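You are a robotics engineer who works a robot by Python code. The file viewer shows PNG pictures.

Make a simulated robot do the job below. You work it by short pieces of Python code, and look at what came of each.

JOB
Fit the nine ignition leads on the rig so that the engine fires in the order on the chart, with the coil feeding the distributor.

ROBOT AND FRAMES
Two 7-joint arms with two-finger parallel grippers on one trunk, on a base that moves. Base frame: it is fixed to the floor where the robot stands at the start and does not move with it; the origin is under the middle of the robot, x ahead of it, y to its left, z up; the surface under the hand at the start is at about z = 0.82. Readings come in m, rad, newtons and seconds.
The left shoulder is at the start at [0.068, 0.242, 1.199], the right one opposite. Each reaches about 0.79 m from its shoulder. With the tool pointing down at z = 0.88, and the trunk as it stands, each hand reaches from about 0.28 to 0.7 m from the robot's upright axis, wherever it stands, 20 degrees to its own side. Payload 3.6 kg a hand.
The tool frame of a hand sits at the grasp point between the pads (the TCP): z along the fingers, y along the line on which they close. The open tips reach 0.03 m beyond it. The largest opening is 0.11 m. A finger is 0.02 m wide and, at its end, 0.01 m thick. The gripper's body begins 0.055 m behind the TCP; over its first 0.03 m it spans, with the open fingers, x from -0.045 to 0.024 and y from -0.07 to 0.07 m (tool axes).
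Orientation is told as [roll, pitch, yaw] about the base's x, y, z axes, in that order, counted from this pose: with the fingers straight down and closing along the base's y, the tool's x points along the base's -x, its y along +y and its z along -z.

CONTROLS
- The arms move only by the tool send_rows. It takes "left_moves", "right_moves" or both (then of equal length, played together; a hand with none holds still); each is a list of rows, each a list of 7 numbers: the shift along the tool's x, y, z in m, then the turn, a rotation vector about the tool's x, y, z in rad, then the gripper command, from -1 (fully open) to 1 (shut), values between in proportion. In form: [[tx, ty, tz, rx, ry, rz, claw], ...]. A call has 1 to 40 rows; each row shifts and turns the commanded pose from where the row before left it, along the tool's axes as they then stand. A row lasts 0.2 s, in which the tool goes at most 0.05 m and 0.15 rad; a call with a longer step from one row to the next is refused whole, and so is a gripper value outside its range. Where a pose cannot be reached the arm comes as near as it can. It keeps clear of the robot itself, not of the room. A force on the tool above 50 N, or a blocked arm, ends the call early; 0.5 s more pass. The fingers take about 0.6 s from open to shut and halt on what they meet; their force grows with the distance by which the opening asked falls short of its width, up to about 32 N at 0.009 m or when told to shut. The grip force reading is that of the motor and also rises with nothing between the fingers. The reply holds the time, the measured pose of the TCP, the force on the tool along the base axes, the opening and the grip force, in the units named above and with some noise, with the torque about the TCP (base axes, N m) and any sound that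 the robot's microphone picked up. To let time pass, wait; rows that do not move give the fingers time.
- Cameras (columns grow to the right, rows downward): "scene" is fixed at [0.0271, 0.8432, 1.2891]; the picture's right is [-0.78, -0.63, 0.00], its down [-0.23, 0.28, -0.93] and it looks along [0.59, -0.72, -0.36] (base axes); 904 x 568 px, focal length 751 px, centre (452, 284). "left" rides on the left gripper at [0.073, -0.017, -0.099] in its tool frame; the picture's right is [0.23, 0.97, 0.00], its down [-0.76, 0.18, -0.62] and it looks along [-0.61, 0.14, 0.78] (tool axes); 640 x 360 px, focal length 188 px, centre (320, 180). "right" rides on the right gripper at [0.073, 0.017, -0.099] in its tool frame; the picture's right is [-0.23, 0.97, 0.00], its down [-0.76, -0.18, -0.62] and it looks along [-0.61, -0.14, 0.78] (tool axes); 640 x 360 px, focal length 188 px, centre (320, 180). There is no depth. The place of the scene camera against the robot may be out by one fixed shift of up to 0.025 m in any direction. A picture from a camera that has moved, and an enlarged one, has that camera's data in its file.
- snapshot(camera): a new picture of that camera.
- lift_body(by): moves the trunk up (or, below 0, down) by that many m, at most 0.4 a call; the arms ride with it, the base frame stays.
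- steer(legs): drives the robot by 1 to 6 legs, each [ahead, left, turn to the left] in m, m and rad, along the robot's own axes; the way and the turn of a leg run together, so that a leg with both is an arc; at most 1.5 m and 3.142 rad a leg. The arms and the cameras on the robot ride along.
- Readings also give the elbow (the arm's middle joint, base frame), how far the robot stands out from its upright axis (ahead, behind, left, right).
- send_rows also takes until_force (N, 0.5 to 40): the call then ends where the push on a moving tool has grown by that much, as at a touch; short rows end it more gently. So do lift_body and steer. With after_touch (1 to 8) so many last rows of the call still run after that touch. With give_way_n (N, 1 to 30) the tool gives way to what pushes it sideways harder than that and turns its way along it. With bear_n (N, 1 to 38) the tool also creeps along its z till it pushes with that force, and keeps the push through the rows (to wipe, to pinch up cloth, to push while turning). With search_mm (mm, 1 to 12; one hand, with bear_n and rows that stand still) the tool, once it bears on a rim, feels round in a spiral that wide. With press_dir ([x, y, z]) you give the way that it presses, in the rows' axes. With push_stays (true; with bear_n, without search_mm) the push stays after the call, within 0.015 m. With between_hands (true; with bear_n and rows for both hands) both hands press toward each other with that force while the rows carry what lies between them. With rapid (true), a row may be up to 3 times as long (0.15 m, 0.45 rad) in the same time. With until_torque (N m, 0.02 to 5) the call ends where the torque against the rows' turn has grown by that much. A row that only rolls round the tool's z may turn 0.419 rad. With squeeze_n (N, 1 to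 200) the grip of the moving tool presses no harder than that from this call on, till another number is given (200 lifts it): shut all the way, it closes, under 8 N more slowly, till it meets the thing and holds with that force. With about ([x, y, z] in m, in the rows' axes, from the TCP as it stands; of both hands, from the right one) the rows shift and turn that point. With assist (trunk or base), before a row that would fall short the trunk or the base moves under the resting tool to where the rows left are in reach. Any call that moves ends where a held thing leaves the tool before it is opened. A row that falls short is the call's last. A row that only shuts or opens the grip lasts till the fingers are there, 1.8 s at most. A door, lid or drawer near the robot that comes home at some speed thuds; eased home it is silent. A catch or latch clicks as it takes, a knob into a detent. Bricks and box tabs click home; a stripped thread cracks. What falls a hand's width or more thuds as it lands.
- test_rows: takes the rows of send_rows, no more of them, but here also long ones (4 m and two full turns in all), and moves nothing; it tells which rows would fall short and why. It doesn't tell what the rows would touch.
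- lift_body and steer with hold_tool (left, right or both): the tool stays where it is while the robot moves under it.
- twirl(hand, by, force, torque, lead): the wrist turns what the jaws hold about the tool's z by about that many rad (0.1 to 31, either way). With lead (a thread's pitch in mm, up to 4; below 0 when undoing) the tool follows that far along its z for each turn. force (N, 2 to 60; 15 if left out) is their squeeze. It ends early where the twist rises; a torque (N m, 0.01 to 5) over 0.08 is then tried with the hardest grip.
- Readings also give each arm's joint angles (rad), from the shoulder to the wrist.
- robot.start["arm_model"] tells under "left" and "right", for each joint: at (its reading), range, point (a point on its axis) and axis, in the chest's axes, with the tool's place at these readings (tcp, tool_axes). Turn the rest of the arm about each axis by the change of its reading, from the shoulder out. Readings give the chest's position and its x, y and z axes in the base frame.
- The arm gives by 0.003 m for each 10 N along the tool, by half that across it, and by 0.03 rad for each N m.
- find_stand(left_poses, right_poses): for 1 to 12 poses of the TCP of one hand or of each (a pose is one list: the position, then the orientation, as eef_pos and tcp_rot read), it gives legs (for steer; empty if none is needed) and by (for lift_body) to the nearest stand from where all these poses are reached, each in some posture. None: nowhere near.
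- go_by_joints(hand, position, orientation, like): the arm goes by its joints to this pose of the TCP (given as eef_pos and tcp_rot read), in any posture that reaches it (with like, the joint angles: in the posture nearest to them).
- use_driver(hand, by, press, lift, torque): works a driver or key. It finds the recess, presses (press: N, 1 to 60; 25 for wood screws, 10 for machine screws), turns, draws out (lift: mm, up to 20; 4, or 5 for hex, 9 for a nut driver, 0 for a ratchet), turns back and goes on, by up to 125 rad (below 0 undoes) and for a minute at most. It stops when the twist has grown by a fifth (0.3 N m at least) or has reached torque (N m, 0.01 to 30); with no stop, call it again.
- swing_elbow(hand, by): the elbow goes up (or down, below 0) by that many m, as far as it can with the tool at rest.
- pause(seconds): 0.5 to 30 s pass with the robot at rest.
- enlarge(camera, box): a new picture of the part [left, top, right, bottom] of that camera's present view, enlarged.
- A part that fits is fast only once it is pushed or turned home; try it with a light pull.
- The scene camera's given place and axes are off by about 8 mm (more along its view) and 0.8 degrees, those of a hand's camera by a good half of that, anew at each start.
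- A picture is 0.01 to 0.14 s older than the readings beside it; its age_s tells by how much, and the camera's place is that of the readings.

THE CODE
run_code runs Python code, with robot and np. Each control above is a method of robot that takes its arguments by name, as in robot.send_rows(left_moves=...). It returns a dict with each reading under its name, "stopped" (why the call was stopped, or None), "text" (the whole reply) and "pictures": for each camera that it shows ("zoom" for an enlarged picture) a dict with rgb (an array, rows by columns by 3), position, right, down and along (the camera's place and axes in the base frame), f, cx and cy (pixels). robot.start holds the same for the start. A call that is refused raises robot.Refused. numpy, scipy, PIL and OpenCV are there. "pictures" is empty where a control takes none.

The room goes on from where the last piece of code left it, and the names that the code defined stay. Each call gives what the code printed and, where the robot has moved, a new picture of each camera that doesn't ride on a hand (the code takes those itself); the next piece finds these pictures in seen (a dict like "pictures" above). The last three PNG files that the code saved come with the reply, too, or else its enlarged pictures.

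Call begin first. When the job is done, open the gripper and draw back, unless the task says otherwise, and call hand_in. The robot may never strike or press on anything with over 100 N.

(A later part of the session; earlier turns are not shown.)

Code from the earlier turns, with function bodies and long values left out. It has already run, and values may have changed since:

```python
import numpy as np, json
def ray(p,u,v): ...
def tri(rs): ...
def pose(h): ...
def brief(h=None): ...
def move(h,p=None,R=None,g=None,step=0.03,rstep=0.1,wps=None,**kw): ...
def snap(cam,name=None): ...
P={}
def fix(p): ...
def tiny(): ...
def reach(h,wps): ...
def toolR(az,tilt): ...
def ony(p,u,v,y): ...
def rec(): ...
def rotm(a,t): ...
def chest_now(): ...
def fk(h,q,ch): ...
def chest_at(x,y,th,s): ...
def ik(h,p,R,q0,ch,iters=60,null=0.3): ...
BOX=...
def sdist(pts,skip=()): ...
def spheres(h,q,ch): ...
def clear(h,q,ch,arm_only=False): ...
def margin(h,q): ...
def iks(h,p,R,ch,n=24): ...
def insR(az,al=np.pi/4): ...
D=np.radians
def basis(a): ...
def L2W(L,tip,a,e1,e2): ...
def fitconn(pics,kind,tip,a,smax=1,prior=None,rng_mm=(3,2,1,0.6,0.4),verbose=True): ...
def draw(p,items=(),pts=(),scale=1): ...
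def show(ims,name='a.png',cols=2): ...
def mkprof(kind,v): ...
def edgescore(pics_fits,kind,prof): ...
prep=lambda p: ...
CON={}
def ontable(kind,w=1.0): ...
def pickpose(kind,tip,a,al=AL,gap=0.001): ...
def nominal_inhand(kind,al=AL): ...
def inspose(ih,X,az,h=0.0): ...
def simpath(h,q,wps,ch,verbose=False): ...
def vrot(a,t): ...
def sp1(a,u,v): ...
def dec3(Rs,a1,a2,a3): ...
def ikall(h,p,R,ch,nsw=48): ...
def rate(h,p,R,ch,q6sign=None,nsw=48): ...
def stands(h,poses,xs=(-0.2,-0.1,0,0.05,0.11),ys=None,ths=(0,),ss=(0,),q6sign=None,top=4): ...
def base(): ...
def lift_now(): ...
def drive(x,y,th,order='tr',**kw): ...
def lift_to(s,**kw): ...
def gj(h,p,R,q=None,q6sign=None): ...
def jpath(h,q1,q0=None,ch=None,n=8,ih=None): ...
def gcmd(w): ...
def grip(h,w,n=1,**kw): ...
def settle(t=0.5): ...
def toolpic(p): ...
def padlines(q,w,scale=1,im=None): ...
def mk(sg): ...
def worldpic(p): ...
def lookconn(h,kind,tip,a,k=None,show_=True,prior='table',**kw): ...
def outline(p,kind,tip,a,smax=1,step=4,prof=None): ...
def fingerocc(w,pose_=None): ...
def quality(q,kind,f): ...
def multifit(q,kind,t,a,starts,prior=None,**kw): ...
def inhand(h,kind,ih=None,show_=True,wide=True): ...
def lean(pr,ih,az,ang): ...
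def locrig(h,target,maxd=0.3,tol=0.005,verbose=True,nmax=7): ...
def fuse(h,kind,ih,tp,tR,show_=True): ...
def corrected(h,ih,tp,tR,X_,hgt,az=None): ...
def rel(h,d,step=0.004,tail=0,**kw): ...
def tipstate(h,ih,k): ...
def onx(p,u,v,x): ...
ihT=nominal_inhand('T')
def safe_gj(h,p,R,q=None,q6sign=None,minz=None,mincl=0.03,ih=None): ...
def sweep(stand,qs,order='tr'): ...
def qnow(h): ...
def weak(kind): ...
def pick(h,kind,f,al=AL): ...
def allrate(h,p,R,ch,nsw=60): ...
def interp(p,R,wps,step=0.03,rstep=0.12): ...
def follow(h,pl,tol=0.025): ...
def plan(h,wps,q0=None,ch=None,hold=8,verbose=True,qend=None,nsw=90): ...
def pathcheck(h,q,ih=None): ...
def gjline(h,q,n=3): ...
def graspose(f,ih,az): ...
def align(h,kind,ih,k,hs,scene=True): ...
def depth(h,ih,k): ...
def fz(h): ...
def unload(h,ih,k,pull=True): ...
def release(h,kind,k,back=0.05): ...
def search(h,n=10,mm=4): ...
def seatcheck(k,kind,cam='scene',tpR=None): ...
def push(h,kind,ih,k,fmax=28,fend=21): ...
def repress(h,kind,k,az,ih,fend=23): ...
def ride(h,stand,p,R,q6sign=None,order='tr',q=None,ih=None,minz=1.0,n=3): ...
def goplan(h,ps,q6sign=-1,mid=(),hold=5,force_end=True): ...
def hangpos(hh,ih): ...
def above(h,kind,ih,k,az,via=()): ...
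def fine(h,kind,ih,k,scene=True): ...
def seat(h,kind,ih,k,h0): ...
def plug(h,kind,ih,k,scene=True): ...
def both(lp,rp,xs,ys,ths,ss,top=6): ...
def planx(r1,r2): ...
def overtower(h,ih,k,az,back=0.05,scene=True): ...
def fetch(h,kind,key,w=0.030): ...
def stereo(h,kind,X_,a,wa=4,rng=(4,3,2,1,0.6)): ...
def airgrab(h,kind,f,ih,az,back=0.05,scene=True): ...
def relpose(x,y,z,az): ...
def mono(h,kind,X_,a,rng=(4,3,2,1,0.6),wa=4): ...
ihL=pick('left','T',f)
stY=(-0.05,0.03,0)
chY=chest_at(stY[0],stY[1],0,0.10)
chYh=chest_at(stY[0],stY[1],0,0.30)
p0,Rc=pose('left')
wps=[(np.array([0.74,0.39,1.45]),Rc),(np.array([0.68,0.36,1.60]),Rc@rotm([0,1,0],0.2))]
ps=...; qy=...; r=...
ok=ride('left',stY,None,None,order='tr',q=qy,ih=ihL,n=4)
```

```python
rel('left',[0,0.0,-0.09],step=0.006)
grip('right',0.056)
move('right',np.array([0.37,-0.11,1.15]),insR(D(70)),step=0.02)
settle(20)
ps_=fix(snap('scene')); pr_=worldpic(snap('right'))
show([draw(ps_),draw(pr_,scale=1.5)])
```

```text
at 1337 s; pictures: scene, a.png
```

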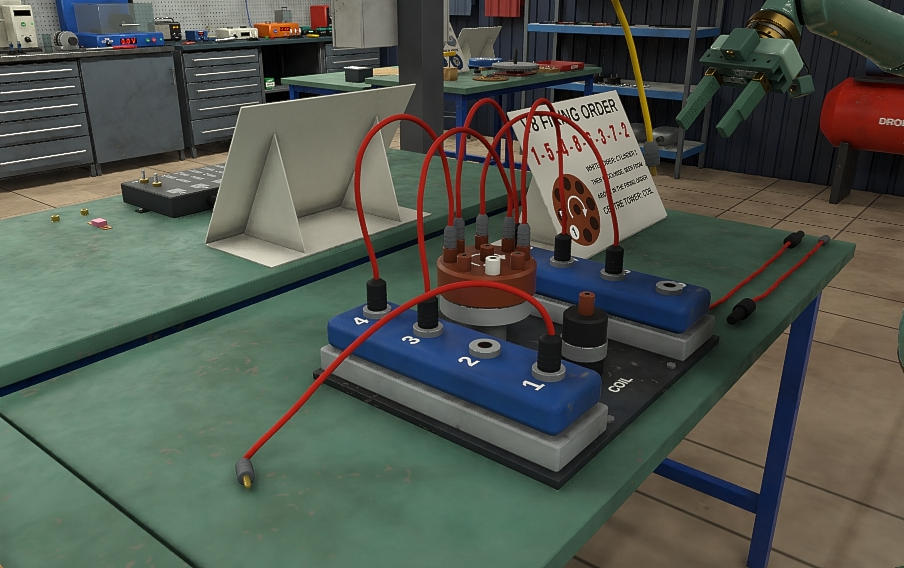

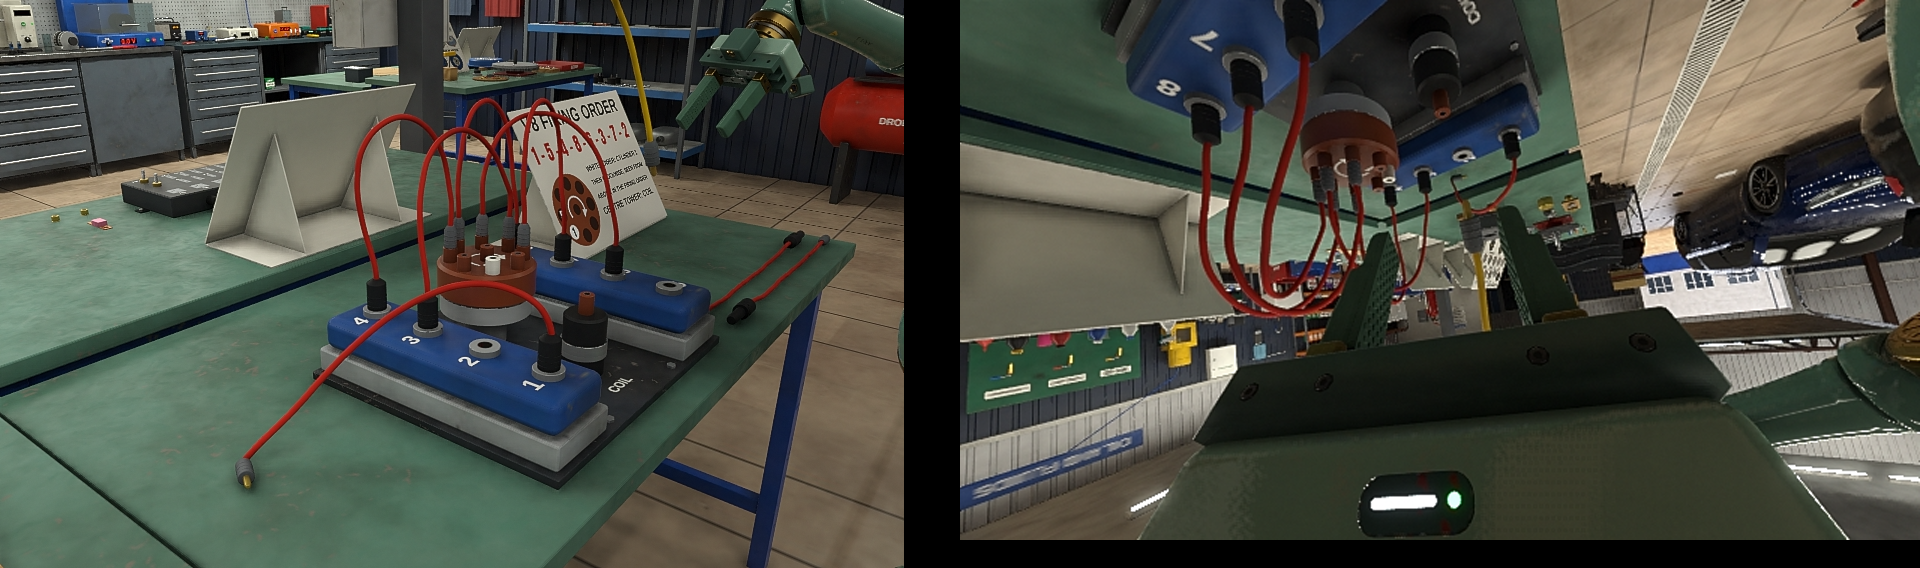

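```python
def rp(u,v): return ((u-960)/1.5,v/1.5)
tipY=tri([ray(ps_,654,178),ray(pr_,*rp(1460,199))]); top=tri([ray(ps_,650,140),ray(pr_,*rp(1475,253))]); print(tipY,top)
tipY=tipY[0] if isinstance(tipY,tuple) else tipY; top=top[0] if isinstance(top,tuple) else top
a=(tipY-top)/np.linalg.norm(tipY-top); print(a)
f=stereo('right','T',tipY,a,wa=1)
```

```text
(array([ 0.3978, -0.0075,  1.0794]), [0.0018, 0.0018]) (array([0.3999, 0.008 , 1.1263]), [0.0002, 0.0002])
[-0.0413 -0.3133 -0.9487]
T tip [ 0.3957 -0.0043  1.0821] axis [-0.082 -0.276 -0.958] n 242 inl 0.72 med 0.101
  quality (0.87, 0.92)
at 1342 s; pictures: a.png
```

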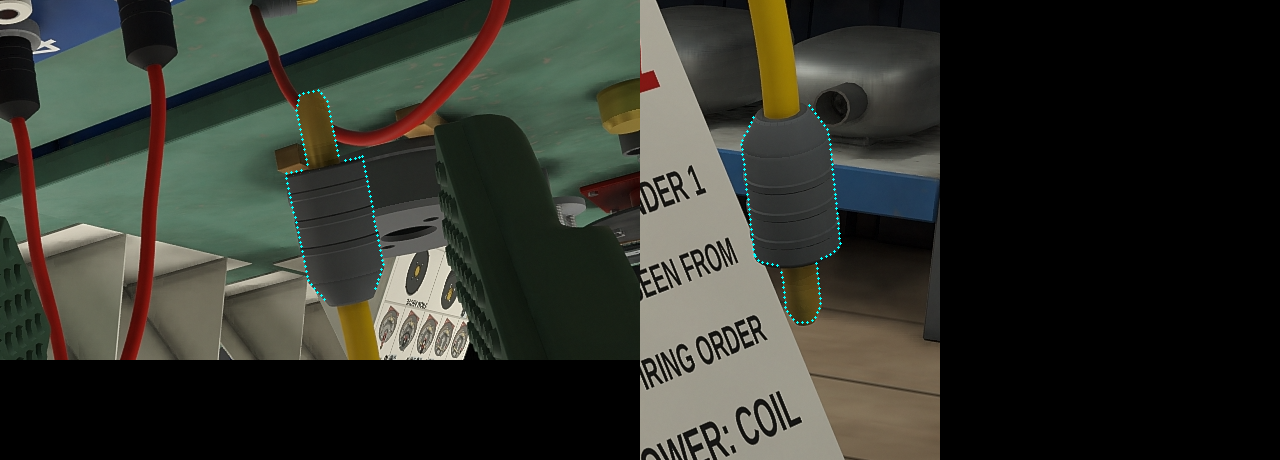

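```python
pg,Rg=graspose(f,ihT,D(70)); print(pg,Rg[:,2]); print(simpath('right',qnow('right'),[(pg-0.05*np.array([np.cos(D(70)),np.sin(D(70)),0]),Rg),(pg,Rg)],chest_now()))
ihR=airgrab('right','T',f,ihT,D(70)); print(ihR); brief()
```

```text
[ 0.3925 -0.0107  1.1308] [ 0.1755  0.4403 -0.8805]
(array([ 1.2667,  0.5601, -1.1449,  1.9609,  1.8107, -1.6735,  0.5764]), 0.0001, 0.37, (0.106, 'A6b'))
T tip [ 0.395  -0.0062  1.0841] axis [-0.088 -0.281 -0.956] n 247 inl 0.67 med 0.104
  quality (0.94, 0.83)
width 0.0155
T tip [0.017  0.0001 0.0467] axis [ 0.716 -0.006  0.698] n 63 inl 1.0 med 0.005
  quality 1.0
  in-hand angle 45.8 grasp pt [-0.0059  0.0003  0.0243]
(array([0.017 , 0.0001, 0.0467]), array([ 0.7163, -0.0062,  0.6977]))
left t 1357.0 p [0.4384 0.1904 1.3248] rpy [ 0.947 -0.364 -1.078] F [-0.1, 0.0, -0.1] w 0.0145 gf 32.2 q [2.258, 0.621, -1.812, 2.149, 1.7, -1.913, 1.23] stop None
right t 1357.0 p [ 0.3904 -0.0133  1.1342] rpy [-0.012 -0.49   1.228] F [-0.2, -0.8, 0.0] w 0.0155 gf 32.6 q [1.276, 0.567, -1.148, 1.969, 1.827, -1.677, 0.586] stop None
at 1358 s; pictures: scene, a.png
```

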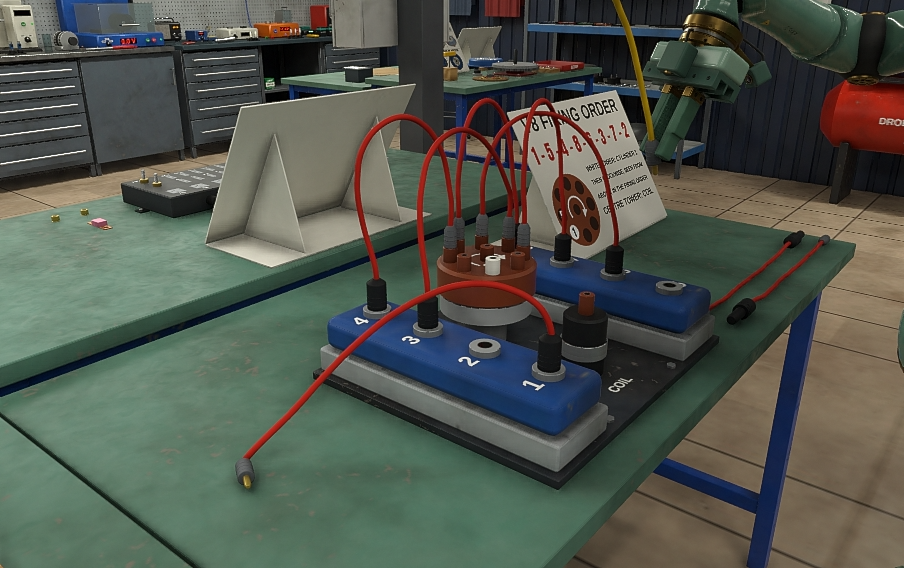

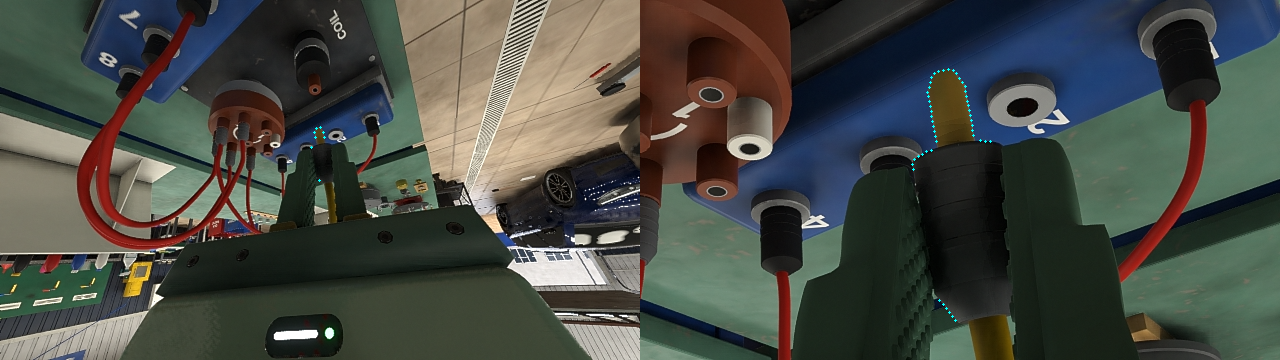

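```python
azL,azR=D(-32),D(60)
w1_=[inspose(ihL,[0.49,0.17,1.17],azL)]
w2_=[inspose(ihR,[0.425,0.03,1.04],azR)]
w3_=[inspose(ihL,[0.53,0.11,1.04],azL)]
print(simpath('left',qnow('left'),w1_+w3_+[inspose(ihL,P['tc'],azL,0.022),inspose(ihL,P['tc'],azL,-0.016)],chest_now(),verbose=True))
print(simpath('right',qnow('right'),w2_+[inspose(ihR,P['coil'],azR,-0.016)],chest_now(),verbose=True))
if reach('left',w1_):
    move('left',wps=w1_,step=0.012,rstep=0.06); settle()
    if reach('right',w2_): move('right',wps=w2_,step=0.012,rstep=0.06); settle()
brief(); show([draw(snap('left')),draw(snap('right'))])
```

```text
[ 1.76  0.9  -1.56  2.02  1.52 -1.16  1.02] 0.0 0.37 (0.207, 'A3')
    [ 1.46  0.65 -1.6   1.79  1.12 -1.    1.09] 0.0 0.37 (0.105, 'A3')
    [ 1.38  0.42 -1.6   1.4   1.1  -0.84  0.91] 0.0001 0.37 (0.038, 'A3')
    [ 1.3   0.39 -1.6   1.33  1.03 -0.77  0.89] 0.0001 0.37 (0.038, 'A3')
(array([ 1.304 ,  0.3923, -1.6025,  1.3295,  1.0275, -0.7743,  0.8856]), 0.0001, 0.37, (0.038, 'A3'))
    [ 0.95  0.56 -1.03  1.98  1.34 -1.29  0.51] 0.0 0.52 (0.067, 'A6b')
    [ 0.77  0.41 -1.1   1.71  1.08 -1.04  0.3 ] 0.0 0.52 (0.049, 'A6b')
(array([ 0.7731,  0.4078, -1.1033,  1.708 ,  1.0791, -1.0438,  0.3009]), 0.0, 0.52, (0.049, 'A6b'))
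left t 1369.4 p [0.471  0.1829 1.2163] rpy [ 0.014 -0.788 -0.562] F [0.3, 1.7, 0.5] w 0.0145 gf 31.9 q [1.798, 0.899, -1.599, 2.035, 1.524, -1.15, 1.037] stop None
right t 1369.4 p [0.4138 0.009  1.0818] rpy [ 0.006 -0.798  1.045] F [0.0, 0.2, 0.9] w 0.0155 gf 31.7 q [0.953, 0.569, -1.028, 1.993, 1.344, -1.3, 0.513] stop None
at 1369 s; pictures: scene, a.png
```

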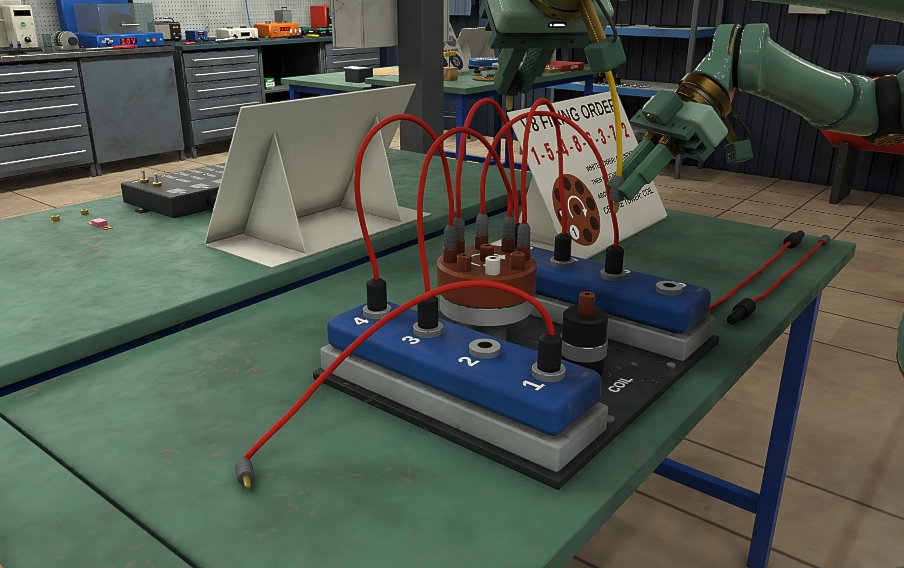

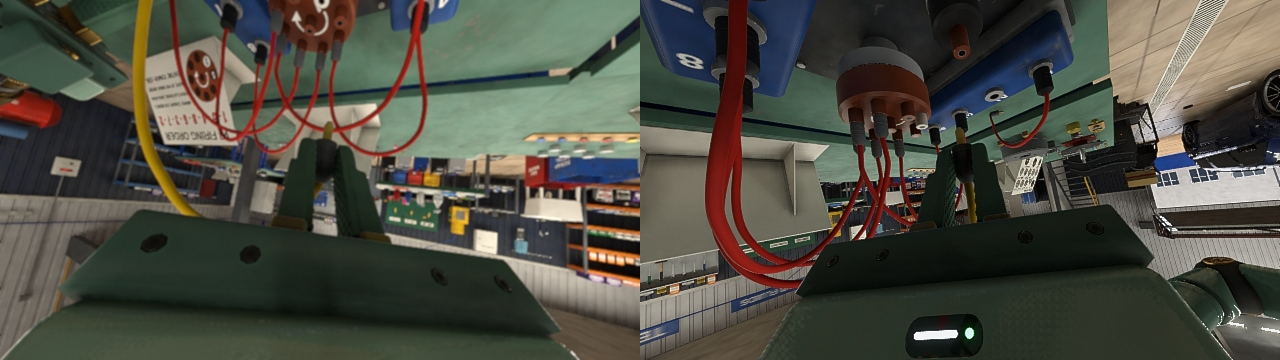

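```python
move('left',wps=w3_,step=0.012,rstep=0.06); settle()
ihL2=overtower('left',ihL,'tc',azL,back=0.04); brief()
```

```text
(array([ 1.3628,  0.4008, -1.6702,  1.355 ,  1.0386, -0.7555,  0.9343]), 0.0001, 0.8, (0.038, 'A3'))
T tip [ 0.0174 -0.      0.047 ] axis [0.709 0.014 0.706] n 65 inl 1.0 med 0.057
  quality 1.0
  in-hand angle 45.1 grasp pt [-0.0052 -0.0005  0.0244]
    tc score 0.24 r 0.99 res 0.013 off [ 0.0005 -0.0007  0.    ] True
  locrig ['tc', 't2', 't5', 't1'] d [ 0.1  0.5 -0.4  0.1  1.2  0.3] maxres 0.2
tip-hole [ 0.1  0.8 22.8]
  fuse: slide 0.6 mm, left over [0.02 0.07] J [-0.46  0.15] quality 0.59
left t 1375.2 p [0.5715 0.0814 1.0386] rpy [ 0.011 -0.784 -0.568] F [0.2, 0.9, 0.4] w 0.0145 gf 31.8 q [1.447, 0.426, -1.679, 1.424, 1.122, -0.815, 0.951] stop None
right t 1375.2 p [0.4138 0.0089 1.0818] rpy [ 0.008 -0.798  1.046] F [-0.6, -0.8, -0.3] w 0.0155 gf 31.5 q [0.963, 0.569, -1.026, 2.0, 1.353, -1.311, 0.524] stop None
at 1375 s; pictures: scene, a.png
```

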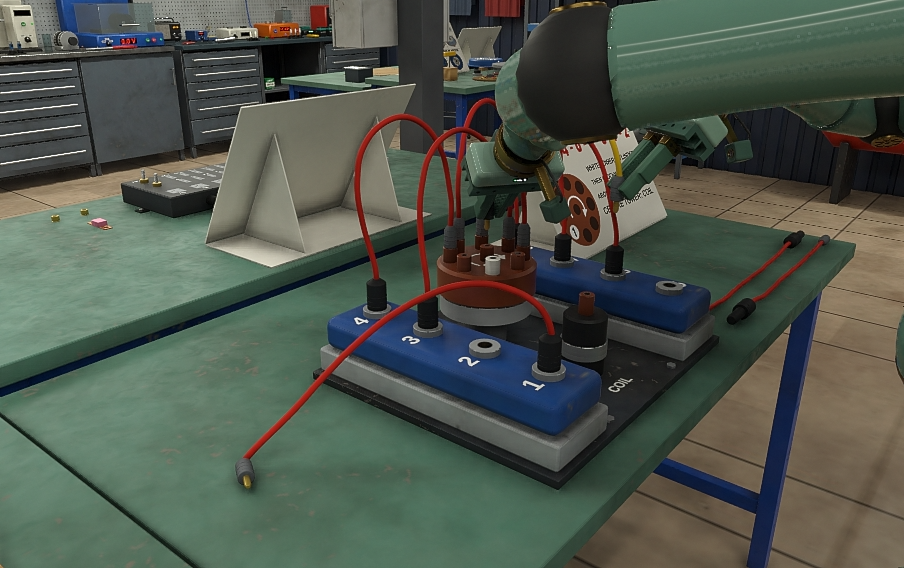

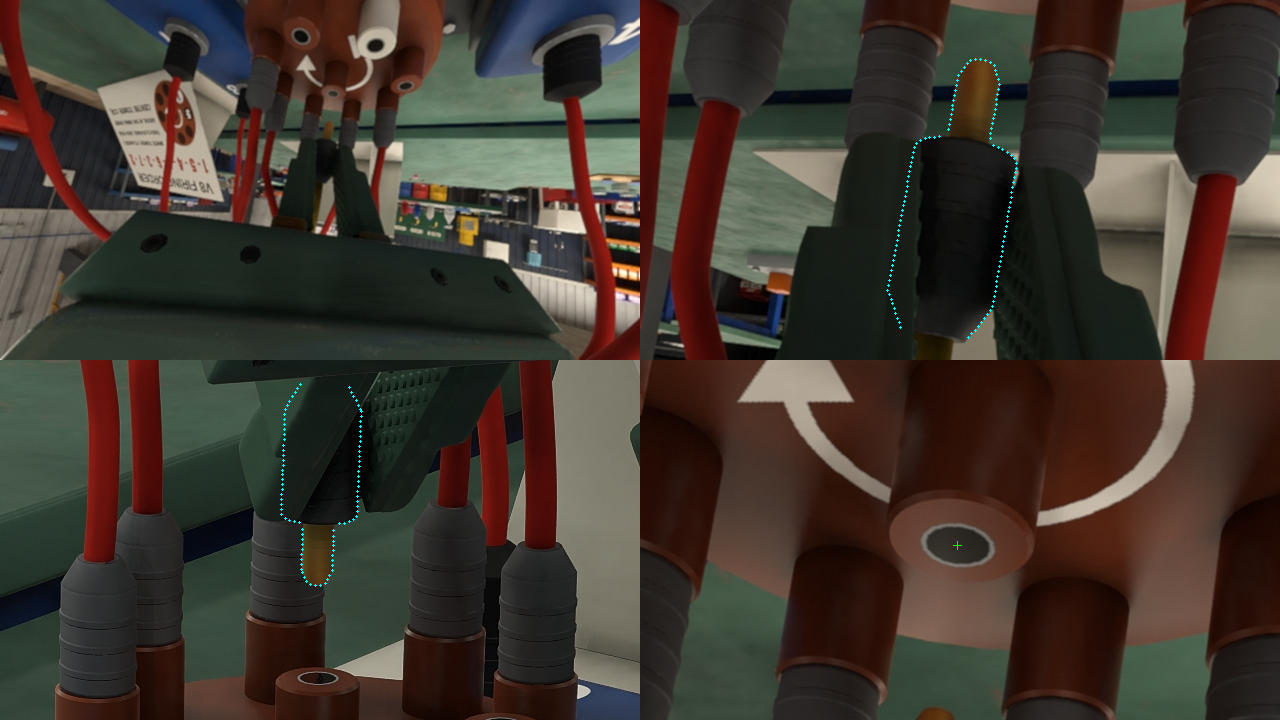

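```python
ok=plug('left','T',ihL2,'tc'); print(ok); brief()
if ok: show([seatcheck('tc','T'),draw(snap('left'))])
```

```text
tc score 0.24 r 0.99 res 0.013 off [ 0.0005 -0.0007  0.    ] True
  locrig ['tc', 't2', 't5', 't1'] d [ 0.1  0.5 -0.4  0.1  1.2  0.3] maxres 0.2
tip-hole [ 0.1  0.8 22.8] axis [ 0.007  0.02  -1.   ]
  fuse: slide 0.61 mm, left over [0.02 0.07] J [-0.46  0.15] quality 0.59
    tc score 0.08 r 1.0 res 0.015 off [ 0.0001 -0.0005  0.    ] False
  locrig ['t2', 't5', 't1'] d [ 0.6  0.2 -0.4 -0.7  1.2  1.3] maxres 0.2
tip-hole [ 1.6 -0.  11. ] axis [ 0.002 -0.002 -1.   ]
    tc score -0.01 r 0.786 res 0.18 off [ 0.0079 -0.0004  0.    ] False
  locrig ['t2', 't5', 't1'] d [-0.3 -0.   0.2 -0.6  1.3  1.3] maxres 0.2
final tip-hole [-0.9 -1.   6.5] [ 0.002 -0.002 -1.   ]
tip-hole [ 0.4  0.4 -3.5] F [-0.5, -0.1, 1.9] T [0.01, 0.03, -0.02] w 0.0145
   d 9.9 F [-0.3, 0.9, 4.4]
   d 10.5 F [-1.3, -0.4, 8.8]
   d 11.5 F [-3.3, 1.1, 13.6]
  >> heard: snap
   d 15.9 F [-2.0, 0.2, 10.8]
   d 15.9 F [-1.6, 0.8, 16.7]
  >> stopped in row 3 (left hand): the force on the tool changed by as much as was asked; the commanded pose now lies on the row's line, as far along as the tool got
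   d 15.8 F [-0.4, 0.0, 3.8]
snap True
tip-hole [ -0.2   0.2 -15.8] F [0.5, -3.1, -2.2] T [-0.08, -0.04, -0.01] w 0.0145
True
left t 1390.4 p [0.5412 0.1032 1.0337] rpy [-0.019 -0.791 -0.551] F [0.4, 0.6, 0.3] w 0.0235 gf 0.3 q [1.421, 0.543, -1.669, 1.599, 1.047, -0.838, 1.037] stop None
right t 1390.4 p [0.415  0.0102 1.0827] rpy [ 0.006 -0.797  1.043] F [-0.8, 0.3, 0.0] w 0.0155 gf 32.0 q [0.965, 0.571, -1.026, 2.002, 1.354, -1.312, 0.525] stop None
tc scene gap mm 0.01 quality 0.9
at 1392 s; pictures: scene, a.png
```

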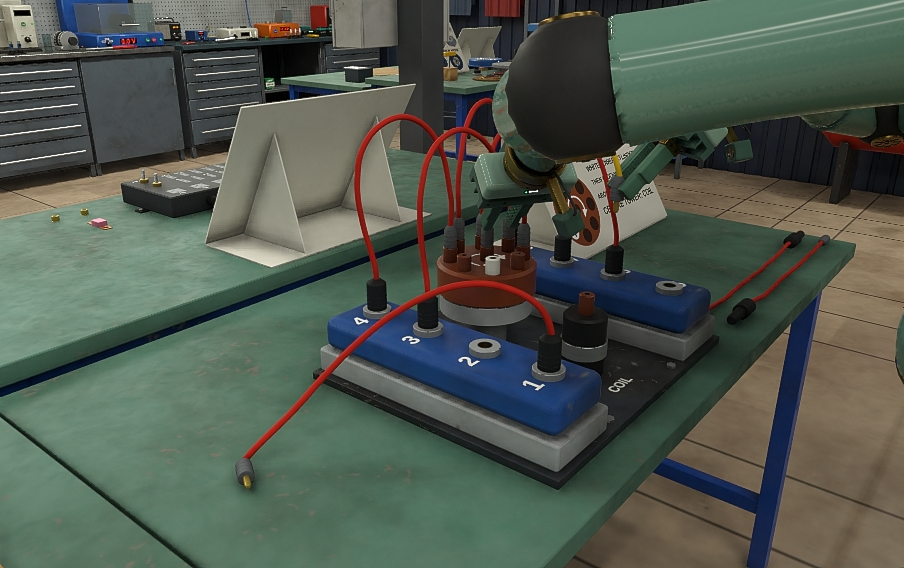

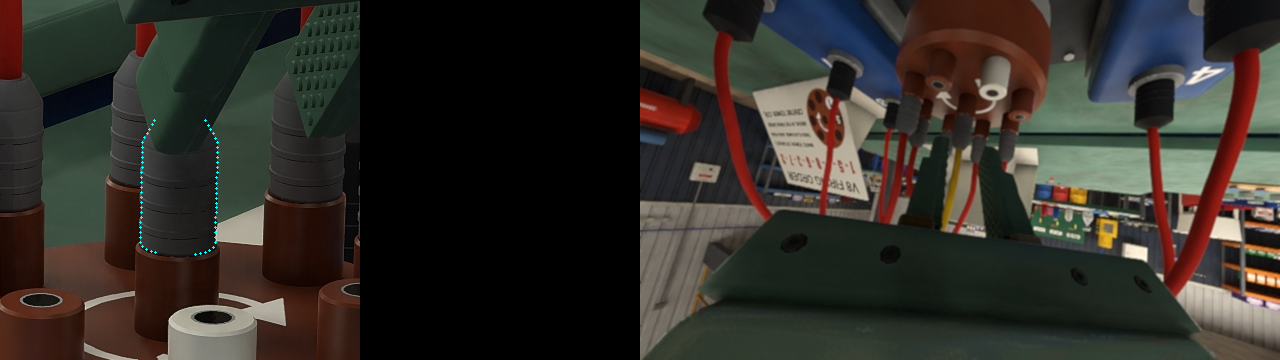

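```python
p0,Rc=pose('left')
wps=[(p0+[-0.045,0.04,0.04],Rc),(np.array([0.44,0.24,1.18]),Rc),(np.array([0.42,0.30,1.33]),Rc)]
if reach('left',wps): move('left',wps=wps,step=0.015)
settle()
ihR2=overtower('right',ihR,'coil',azR,back=0.02); brief()
```

```text
(array([ 0.7798,  0.4104, -1.0995,  1.7225,  1.0833, -1.0591,  0.3141]), 0.0, 0.57, (0.049, 'A6b'))
T tip [0.016  0.0001 0.0489] axis [0.686 0.009 0.727] n 59 inl 0.85 med 0.037
  quality 0.96
  in-hand angle 43.3 grasp pt [-0.0059 -0.0002  0.0256]
    coil score 0.39 r 0.999 res 0.01 off [-0.0003  0.0012  0.    ] True
  locrig ['coil'] d [ 0.7 -0.7 -0.3 -0.2 -0.2 -0.1] maxres 0.0
tip-hole [ 0.3  0.3 20.5]
  fuse: slide -1.26 mm, left over [0.01 0.02] J [-0.89  0.42] quality 0.79
left t 1405.8 p [0.421  0.2985 1.3304] rpy [-0.019 -0.791 -0.551] F [-0.8, -1.3, 0.0] w 0.0235 gf 0.1 q [2.037, 1.225, -1.461, 2.026, 2.096, -1.395, 0.714] stop None
right t 1405.8 p [0.4224 0.0498 1.0062] rpy [ 0.008 -0.797  1.044] F [-0.1, 0.2, 0.5] w 0.0152 gf 32.3 q [0.843, 0.431, -1.091, 1.808, 1.143, -1.157, 0.407] stop None
at 1406 s; pictures: scene, a.png
```

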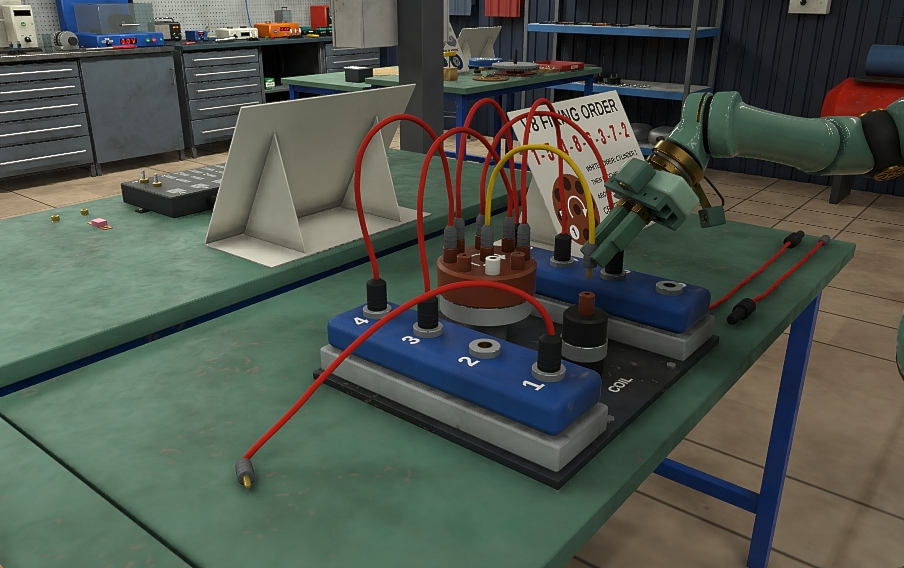

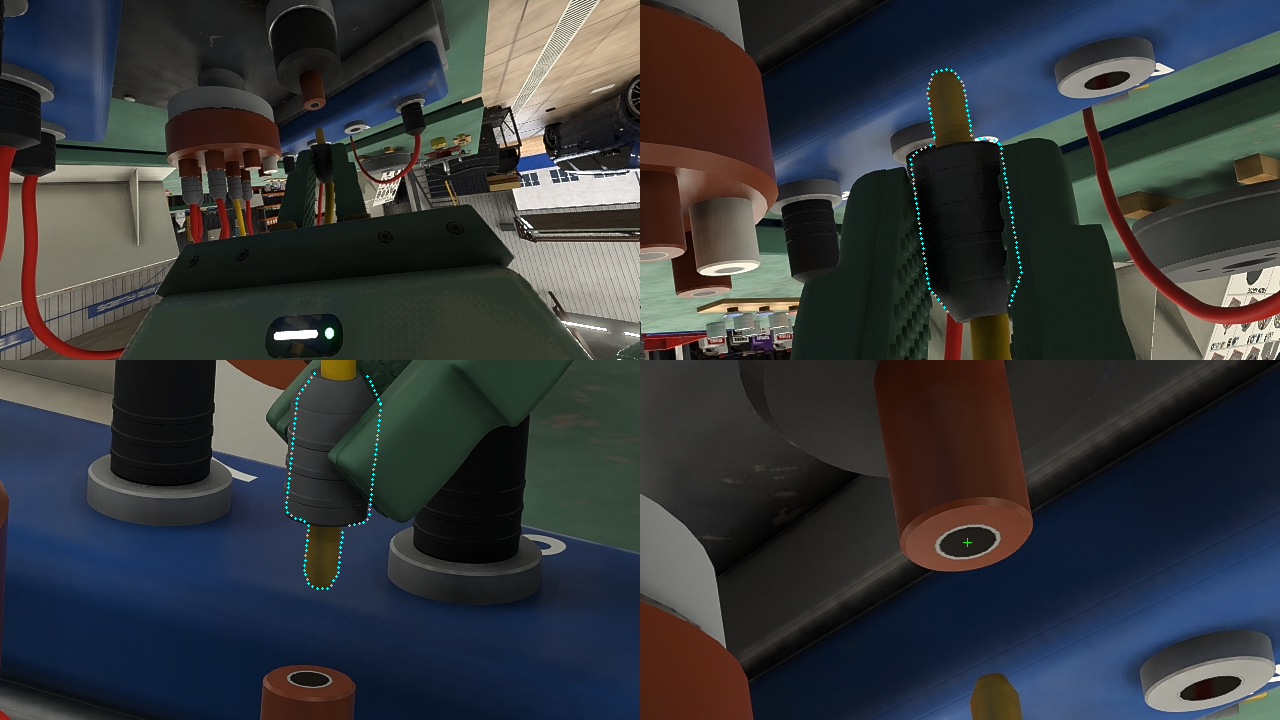

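```python
ok=plug('right','T',ihR2,'coil'); print(ok); brief()
if ok: show([seatcheck('coil','T'),seatcheck('tc','T'),draw(snap('right'))],cols=3)
```

```text
coil score 0.39 r 0.999 res 0.01 off [-0.0003  0.0012  0.    ] True
  locrig ['coil'] d [ 0.7 -0.7 -0.3 -0.2 -0.2 -0.1] maxres 0.0
tip-hole [ 0.3  0.3 20.5] axis [ 0.008  0.042 -0.999]
  fuse: slide -1.28 mm, left over [0. 0.] J [-0.89  0.42] quality 0.79
    coil score 0.35 r 0.999 res 0.012 off [0.0011 0.0019 0.    ] True
  locrig ['coil'] d [-0.1 -0.5 -0.9 -0.2  0.1 -0. ] maxres 0.0
tip-hole [-0.1 -0.5 12.8] axis [-0.     0.003 -1.   ]
    coil score 0.29 r 1.008 res 0.01 off [ 0.0002 -0.0008  0.    ] True
  locrig ['coil'] d [-0.4  0.5  0.2  0.1  0.1  0. ] maxres 0.0
final tip-hole [1.3 1.  6.2] [-0.     0.003 -1.   ]
tip-hole [ 1.1  1.9 -4.2] F [1.2, 1.1, 0.6] T [0.08, -0.12, -0.05] w 0.0152
   d 5.7 F [3.5, 1.4, 4.6]
   d 8.5 F [2.6, 2.9, 2.8]
   d 10.4 F [4.1, 1.4, 7.6]
   d 11.3 F [0.9, 1.7, 10.7]
   d 13.8 F [2.2, 1.3, 11.6]
  >> heard: snap
   d 16.3 F [2.2, 0.4, 12.4]
   d 16.3 F [3.4, 0.2, 18.4]
snap True
tip-hole [  0.3   1.6 -16. ] F [2.4, 2.6, -3.4] T [0.0, -0.03, -0.01] w 0.0152
True
left t 1430.2 p [0.4199 0.2978 1.3325] rpy [-0.021 -0.791 -0.552] F [-0.2, -0.6, 0.2] w 0.0235 gf 0.1 q [2.037, 1.225, -1.461, 2.026, 2.096, -1.395, 0.714] stop None
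right t 1430.2 p [0.4057 0.0218 1.0113] rpy [-0.016 -0.762  1.056] F [-0.2, 0.1, 0.2] w 0.0244 gf 0.1 q [0.836, 0.524, -1.091, 1.925, 1.164, -1.218, 0.464] stop None
coil scene gap mm 0.13 quality 1.0
tc scene gap mm -0.19 quality 0.86
at 1430 s; pictures: scene, a.png
```

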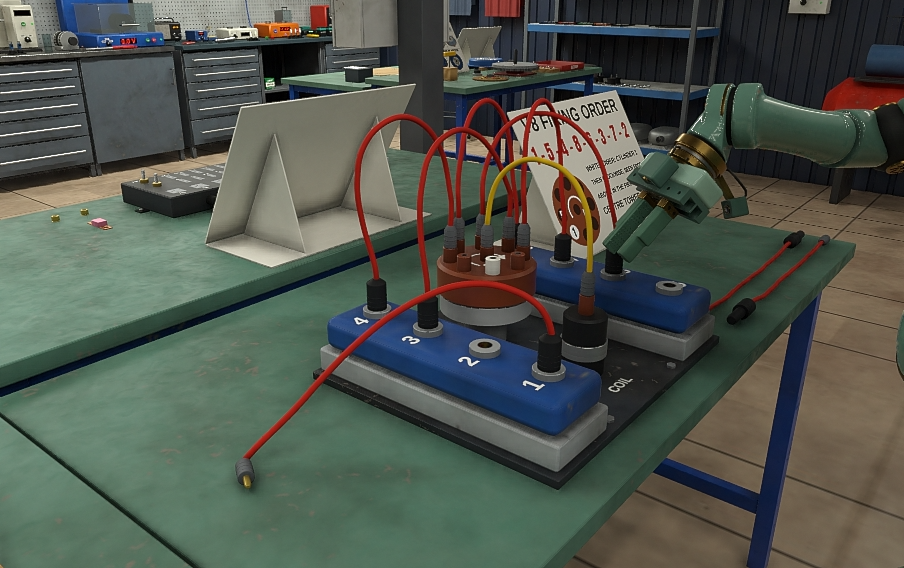

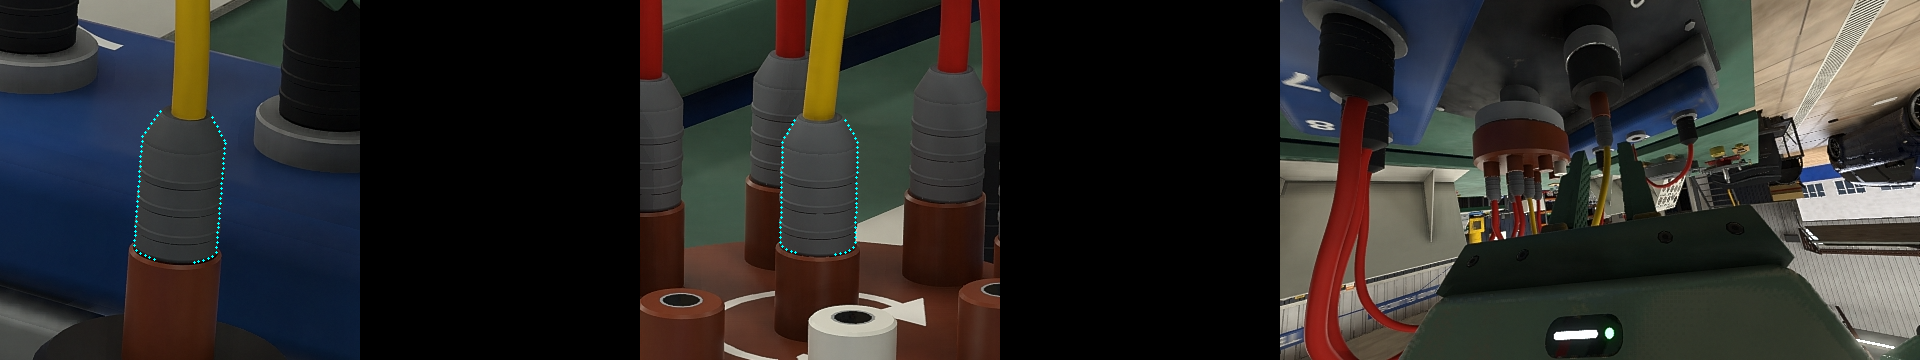

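```python
BOX['AY']=((0.425,0.058,0.8),(0.595,0.082,1.11))
p0,Rc=pose('right'); wps=[(p0-0.06*Rc[:,2],Rc),(np.array([0.37,-0.14,1.18]),Rc)]
if reach('right',wps): move('right',wps=wps,step=0.02)
pp,Rp=pickpose('B',*CON['hB'])
for sg in(-1,1):
    print('q6',sg); o=stands('right',[(pp+[0,0,0.18],Rp),(pp,Rp)],xs=(-0.2,-0.14,-0.08,0.0),ys=(-0.3,-0.2,-0.1,0.0),ths=(-15,0,15,30),ss=(0.0,0.1),q6sign=sg,top=5)
brief(); tiny()
```

```text
q6 -1
0.86 (-0.08, -0.1, 15, 0.1) (array([ 0.1,  1.4, -0.3,  2. ,  2.2, -1. ,  2.4]), 0.65, 0.305) (array([ 0. ,  0.9, -0.4,  1.6,  2. , -1.1,  2. ]), 0.88, 0.145)
0.85 (-0.14, -0.2, 30, 0.1) (array([ 0.7,  1.6, -1.2,  2.1,  2.2, -0.6,  2.3]), 0.63, 0.325) (array([-0.1,  0.9, -0.3,  1.6,  1.9, -0.9,  2.1]), 0.87, 0.145)
0.85 (0.0, -0.1, -15, 0.1) (array([ 1.3,  0.9, -1.6,  1.9,  2.2, -1. ,  2.4]), 0.64, 0.305) (array([ 0.7,  0.6, -1.1,  1.4,  2. , -1.2,  2.1]), 0.9, 0.14)
0.82 (-0.14, -0.2, 15, 0.1) (array([ 1.5,  1.1, -1.9,  1.9,  2.3, -0.7,  2.3]), 0.61, 0.321) (array([ 0.7,  0.8, -1.2,  1.4,  2.1, -0.8,  2.1]), 0.8, 0.151)
0.82 (-0.08, -0.2, 0, 0.1) (array([ 1.6,  0.8, -2. ,  1.9,  2.2, -0.6,  2.4]), 0.61, 0.322) (array([ 0.9,  0.6, -1.4,  1.4,  2. , -0.8,  2.1]), 0.8, 0.148)
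q6 1
1.05 (-0.2, -0.1, 15, 0.0) (array([ 1.1,  1.3, -1. ,  1.7, -1.4,  1.4, -1.4]), 1.16, 0.283) (array([ 1.1,  1.2, -1.4,  1.5, -1.1,  1. , -1.7]), 0.96, 0.151)
1.05 (-0.2, 0.0, 15, 0.0) (array([ 0.7,  1.4, -0.4,  1.6, -1.5,  1.7, -1.8]), 1.2, 0.282) (array([ 0.8,  1.2, -1.1,  1.3, -1.2,  1.3, -2.1]), 0.95, 0.15)
1.05 (-0.14, -0.1, 15, 0.1) (array([ 0.6,  1.3, -0.7,  1.8, -1.5,  1.2, -1.5]), 1.05, 0.302) (array([ 0.4,  1. , -0.9,  1.4, -1.5,  1. , -1.8]), 1.03, 0.153)
1.05 (-0.14, 0.0, 0, 0.0) (array([ 1.4,  1.2, -1.2,  1.6, -1.4,  1.5, -1.7]), 1.31, 0.285) (array([ 1.2,  1. , -1.5,  1.4, -1.2,  1.2, -2. ]), 1.03, 0.15)
1.05 (-0.08, -0.1, 0, 0.1) (array([ 1.1,  1.1, -1.4,  1.8, -1.5,  1.1, -1.4]), 1.03, 0.304) (array([ 0.7,  0.8, -1.2,  1.4, -1.5,  1. , -1.8]), 1.01, 0.151)
left t 1433.0 p [0.4198 0.2978 1.3326] rpy [-0.021 -0.791 -0.552] F [-0.8, -0.2, -0.2] w 0.0235 gf 0.0 q [2.037, 1.225, -1.461, 2.026, 2.096, -1.395, 0.714] stop None
right t 1433.0 p [ 0.3715 -0.1393  1.183 ] rpy [-0.015 -0.761  1.058] F [0.1, 0.0, 0.2] w 0.0244 gf 0.0 q [1.087, 1.091, -0.841, 2.251, 1.88, -1.349, 0.394] stop None
at 1433 s; pictures: scene, z.png
```

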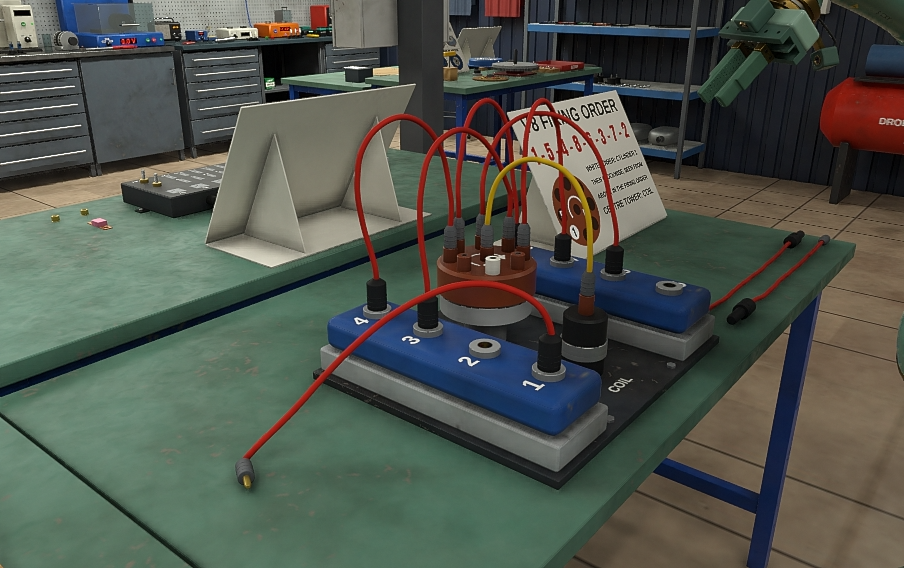

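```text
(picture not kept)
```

```python
stH=(-0.08,-0.10,0)
lift_to(0.25)
drive(*stH)
r=rate('right',pp+[0,0,0.33],Rp,chest_now(),1); print(r); qh=r[1]
jpath('right',qh); print(pathcheck('right',qh))
tiny()
```

```text
lift 0.25 None
base [-0.0776 -0.0981 -0.004 ] None
(1.05, array([ 1.0777,  1.0174, -1.3337,  1.7464, -1.4698,  1.1402, -1.4392]), 1.14, 0.397, array([ 0.1141, -0.5885,  1.3646]))
   [ 0.339 -0.268  1.335] z [ 0.35  0.59 -0.73] (0.319, 'A6b')
   [ 0.404 -0.277  1.352] z [ 0.62  0.56 -0.54] (0.294, 'A6b')
   [ 0.447 -0.283  1.38 ] z [ 0.78  0.55 -0.3 ] (0.275, 'A6b')
   [ 0.463 -0.279  1.405] z [ 0.8   0.59 -0.07] (0.262, 'A6b')
   [ 0.455 -0.263  1.411] z [0.71 0.7  0.07] (0.247, 'A6b')
   [ 0.431 -0.242  1.388] z [0.53 0.84 0.05] (0.236, 'A6b')
   [ 0.4   -0.231  1.333] z [ 0.33  0.93 -0.12] (0.231, 'A6b')
   [ 0.37  -0.244  1.258] z [ 0.15  0.9  -0.41] (0.236, 'A6b')
   [ 0.345 -0.289  1.179] z [-0.    0.71 -0.71] (0.226, 'A6b')
(1.158, (0.226, 'A6b'), 0.386)
at 1438 s; pictures: scene, z.png
```

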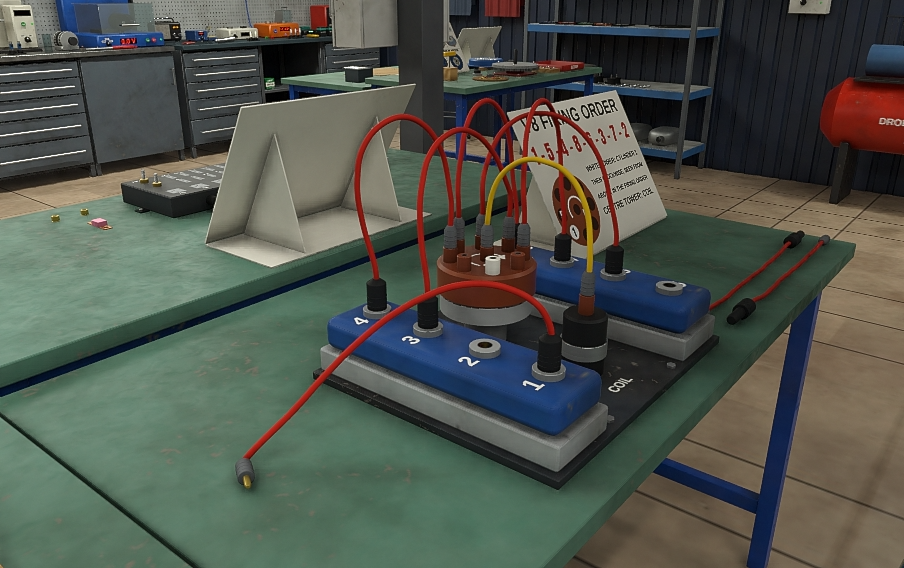

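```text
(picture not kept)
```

```python
if gjline('right',qh,3):
    lift_to(0.10); brief()
    ihR=fetch('right','B','hB',0.036); print(ihR); brief('right')
```

```text
lift 0.1 None
left t 1445.6 p [0.3905 0.1671 1.3381] rpy [-0.019 -0.79  -0.554] F [-0.5, 0.4, -0.5] w 0.0235 gf 0.1 q [1.595, 1.161, -0.925, 2.023, 2.086, -1.635, 0.819] stop None
right t 1445.6 p [ 0.3438 -0.2898  1.0321] rpy [-0.006  0.783 -1.574] F [0.7, 0.3, 0.1] w 0.0244 gf 0.1 q [0.944, 1.033, -1.115, 1.829, -1.606, 1.215, -1.386] stop None
(array([ 0.7076,  0.7801, -1.1864,  1.3532, -1.53  ,  1.0293, -1.7768]), 0.0001, 0.74, (0.104, 'table'))
B tip [ 0.3436 -0.2161  0.8301] axis [-0.003  1.     0.   ] n 149 inl 0.98 med 0.016
B tip [ 0.343  -0.2163  0.831 ] axis [-0.002  1.    -0.001] n 151 inl 0.97 med 0.004
  >> stopped in row 7 (right hand): the force on the tool changed by as much as was asked; the commanded pose now lies on the row's line, as far along as the tool got
corner z 0.8199 F [-0.7, 0.2, 1.5]
width 0.022
B tip [ 0.0385 -0.0002  0.0647] axis [ 0.71  -0.006  0.704] n 91 inl 1.0 med 0.003
  quality 0.99
  in-hand angle 45.3 grasp pt [-0.0027  0.0002  0.0239]
(array([ 0.0385, -0.0002,  0.0647]), array([ 0.7103, -0.0061,  0.7039]))
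right t 1456.4 p [ 0.3456 -0.289   0.8649] rpy [ 0.01   0.783 -1.562] F [0.2, -0.5, -0.6] w 0.022 gf 31.7 q [0.714, 0.815, -1.173, 1.421, -1.557, 1.031, -1.724] stop None
at 1456 s; pictures: scene, a.png
```

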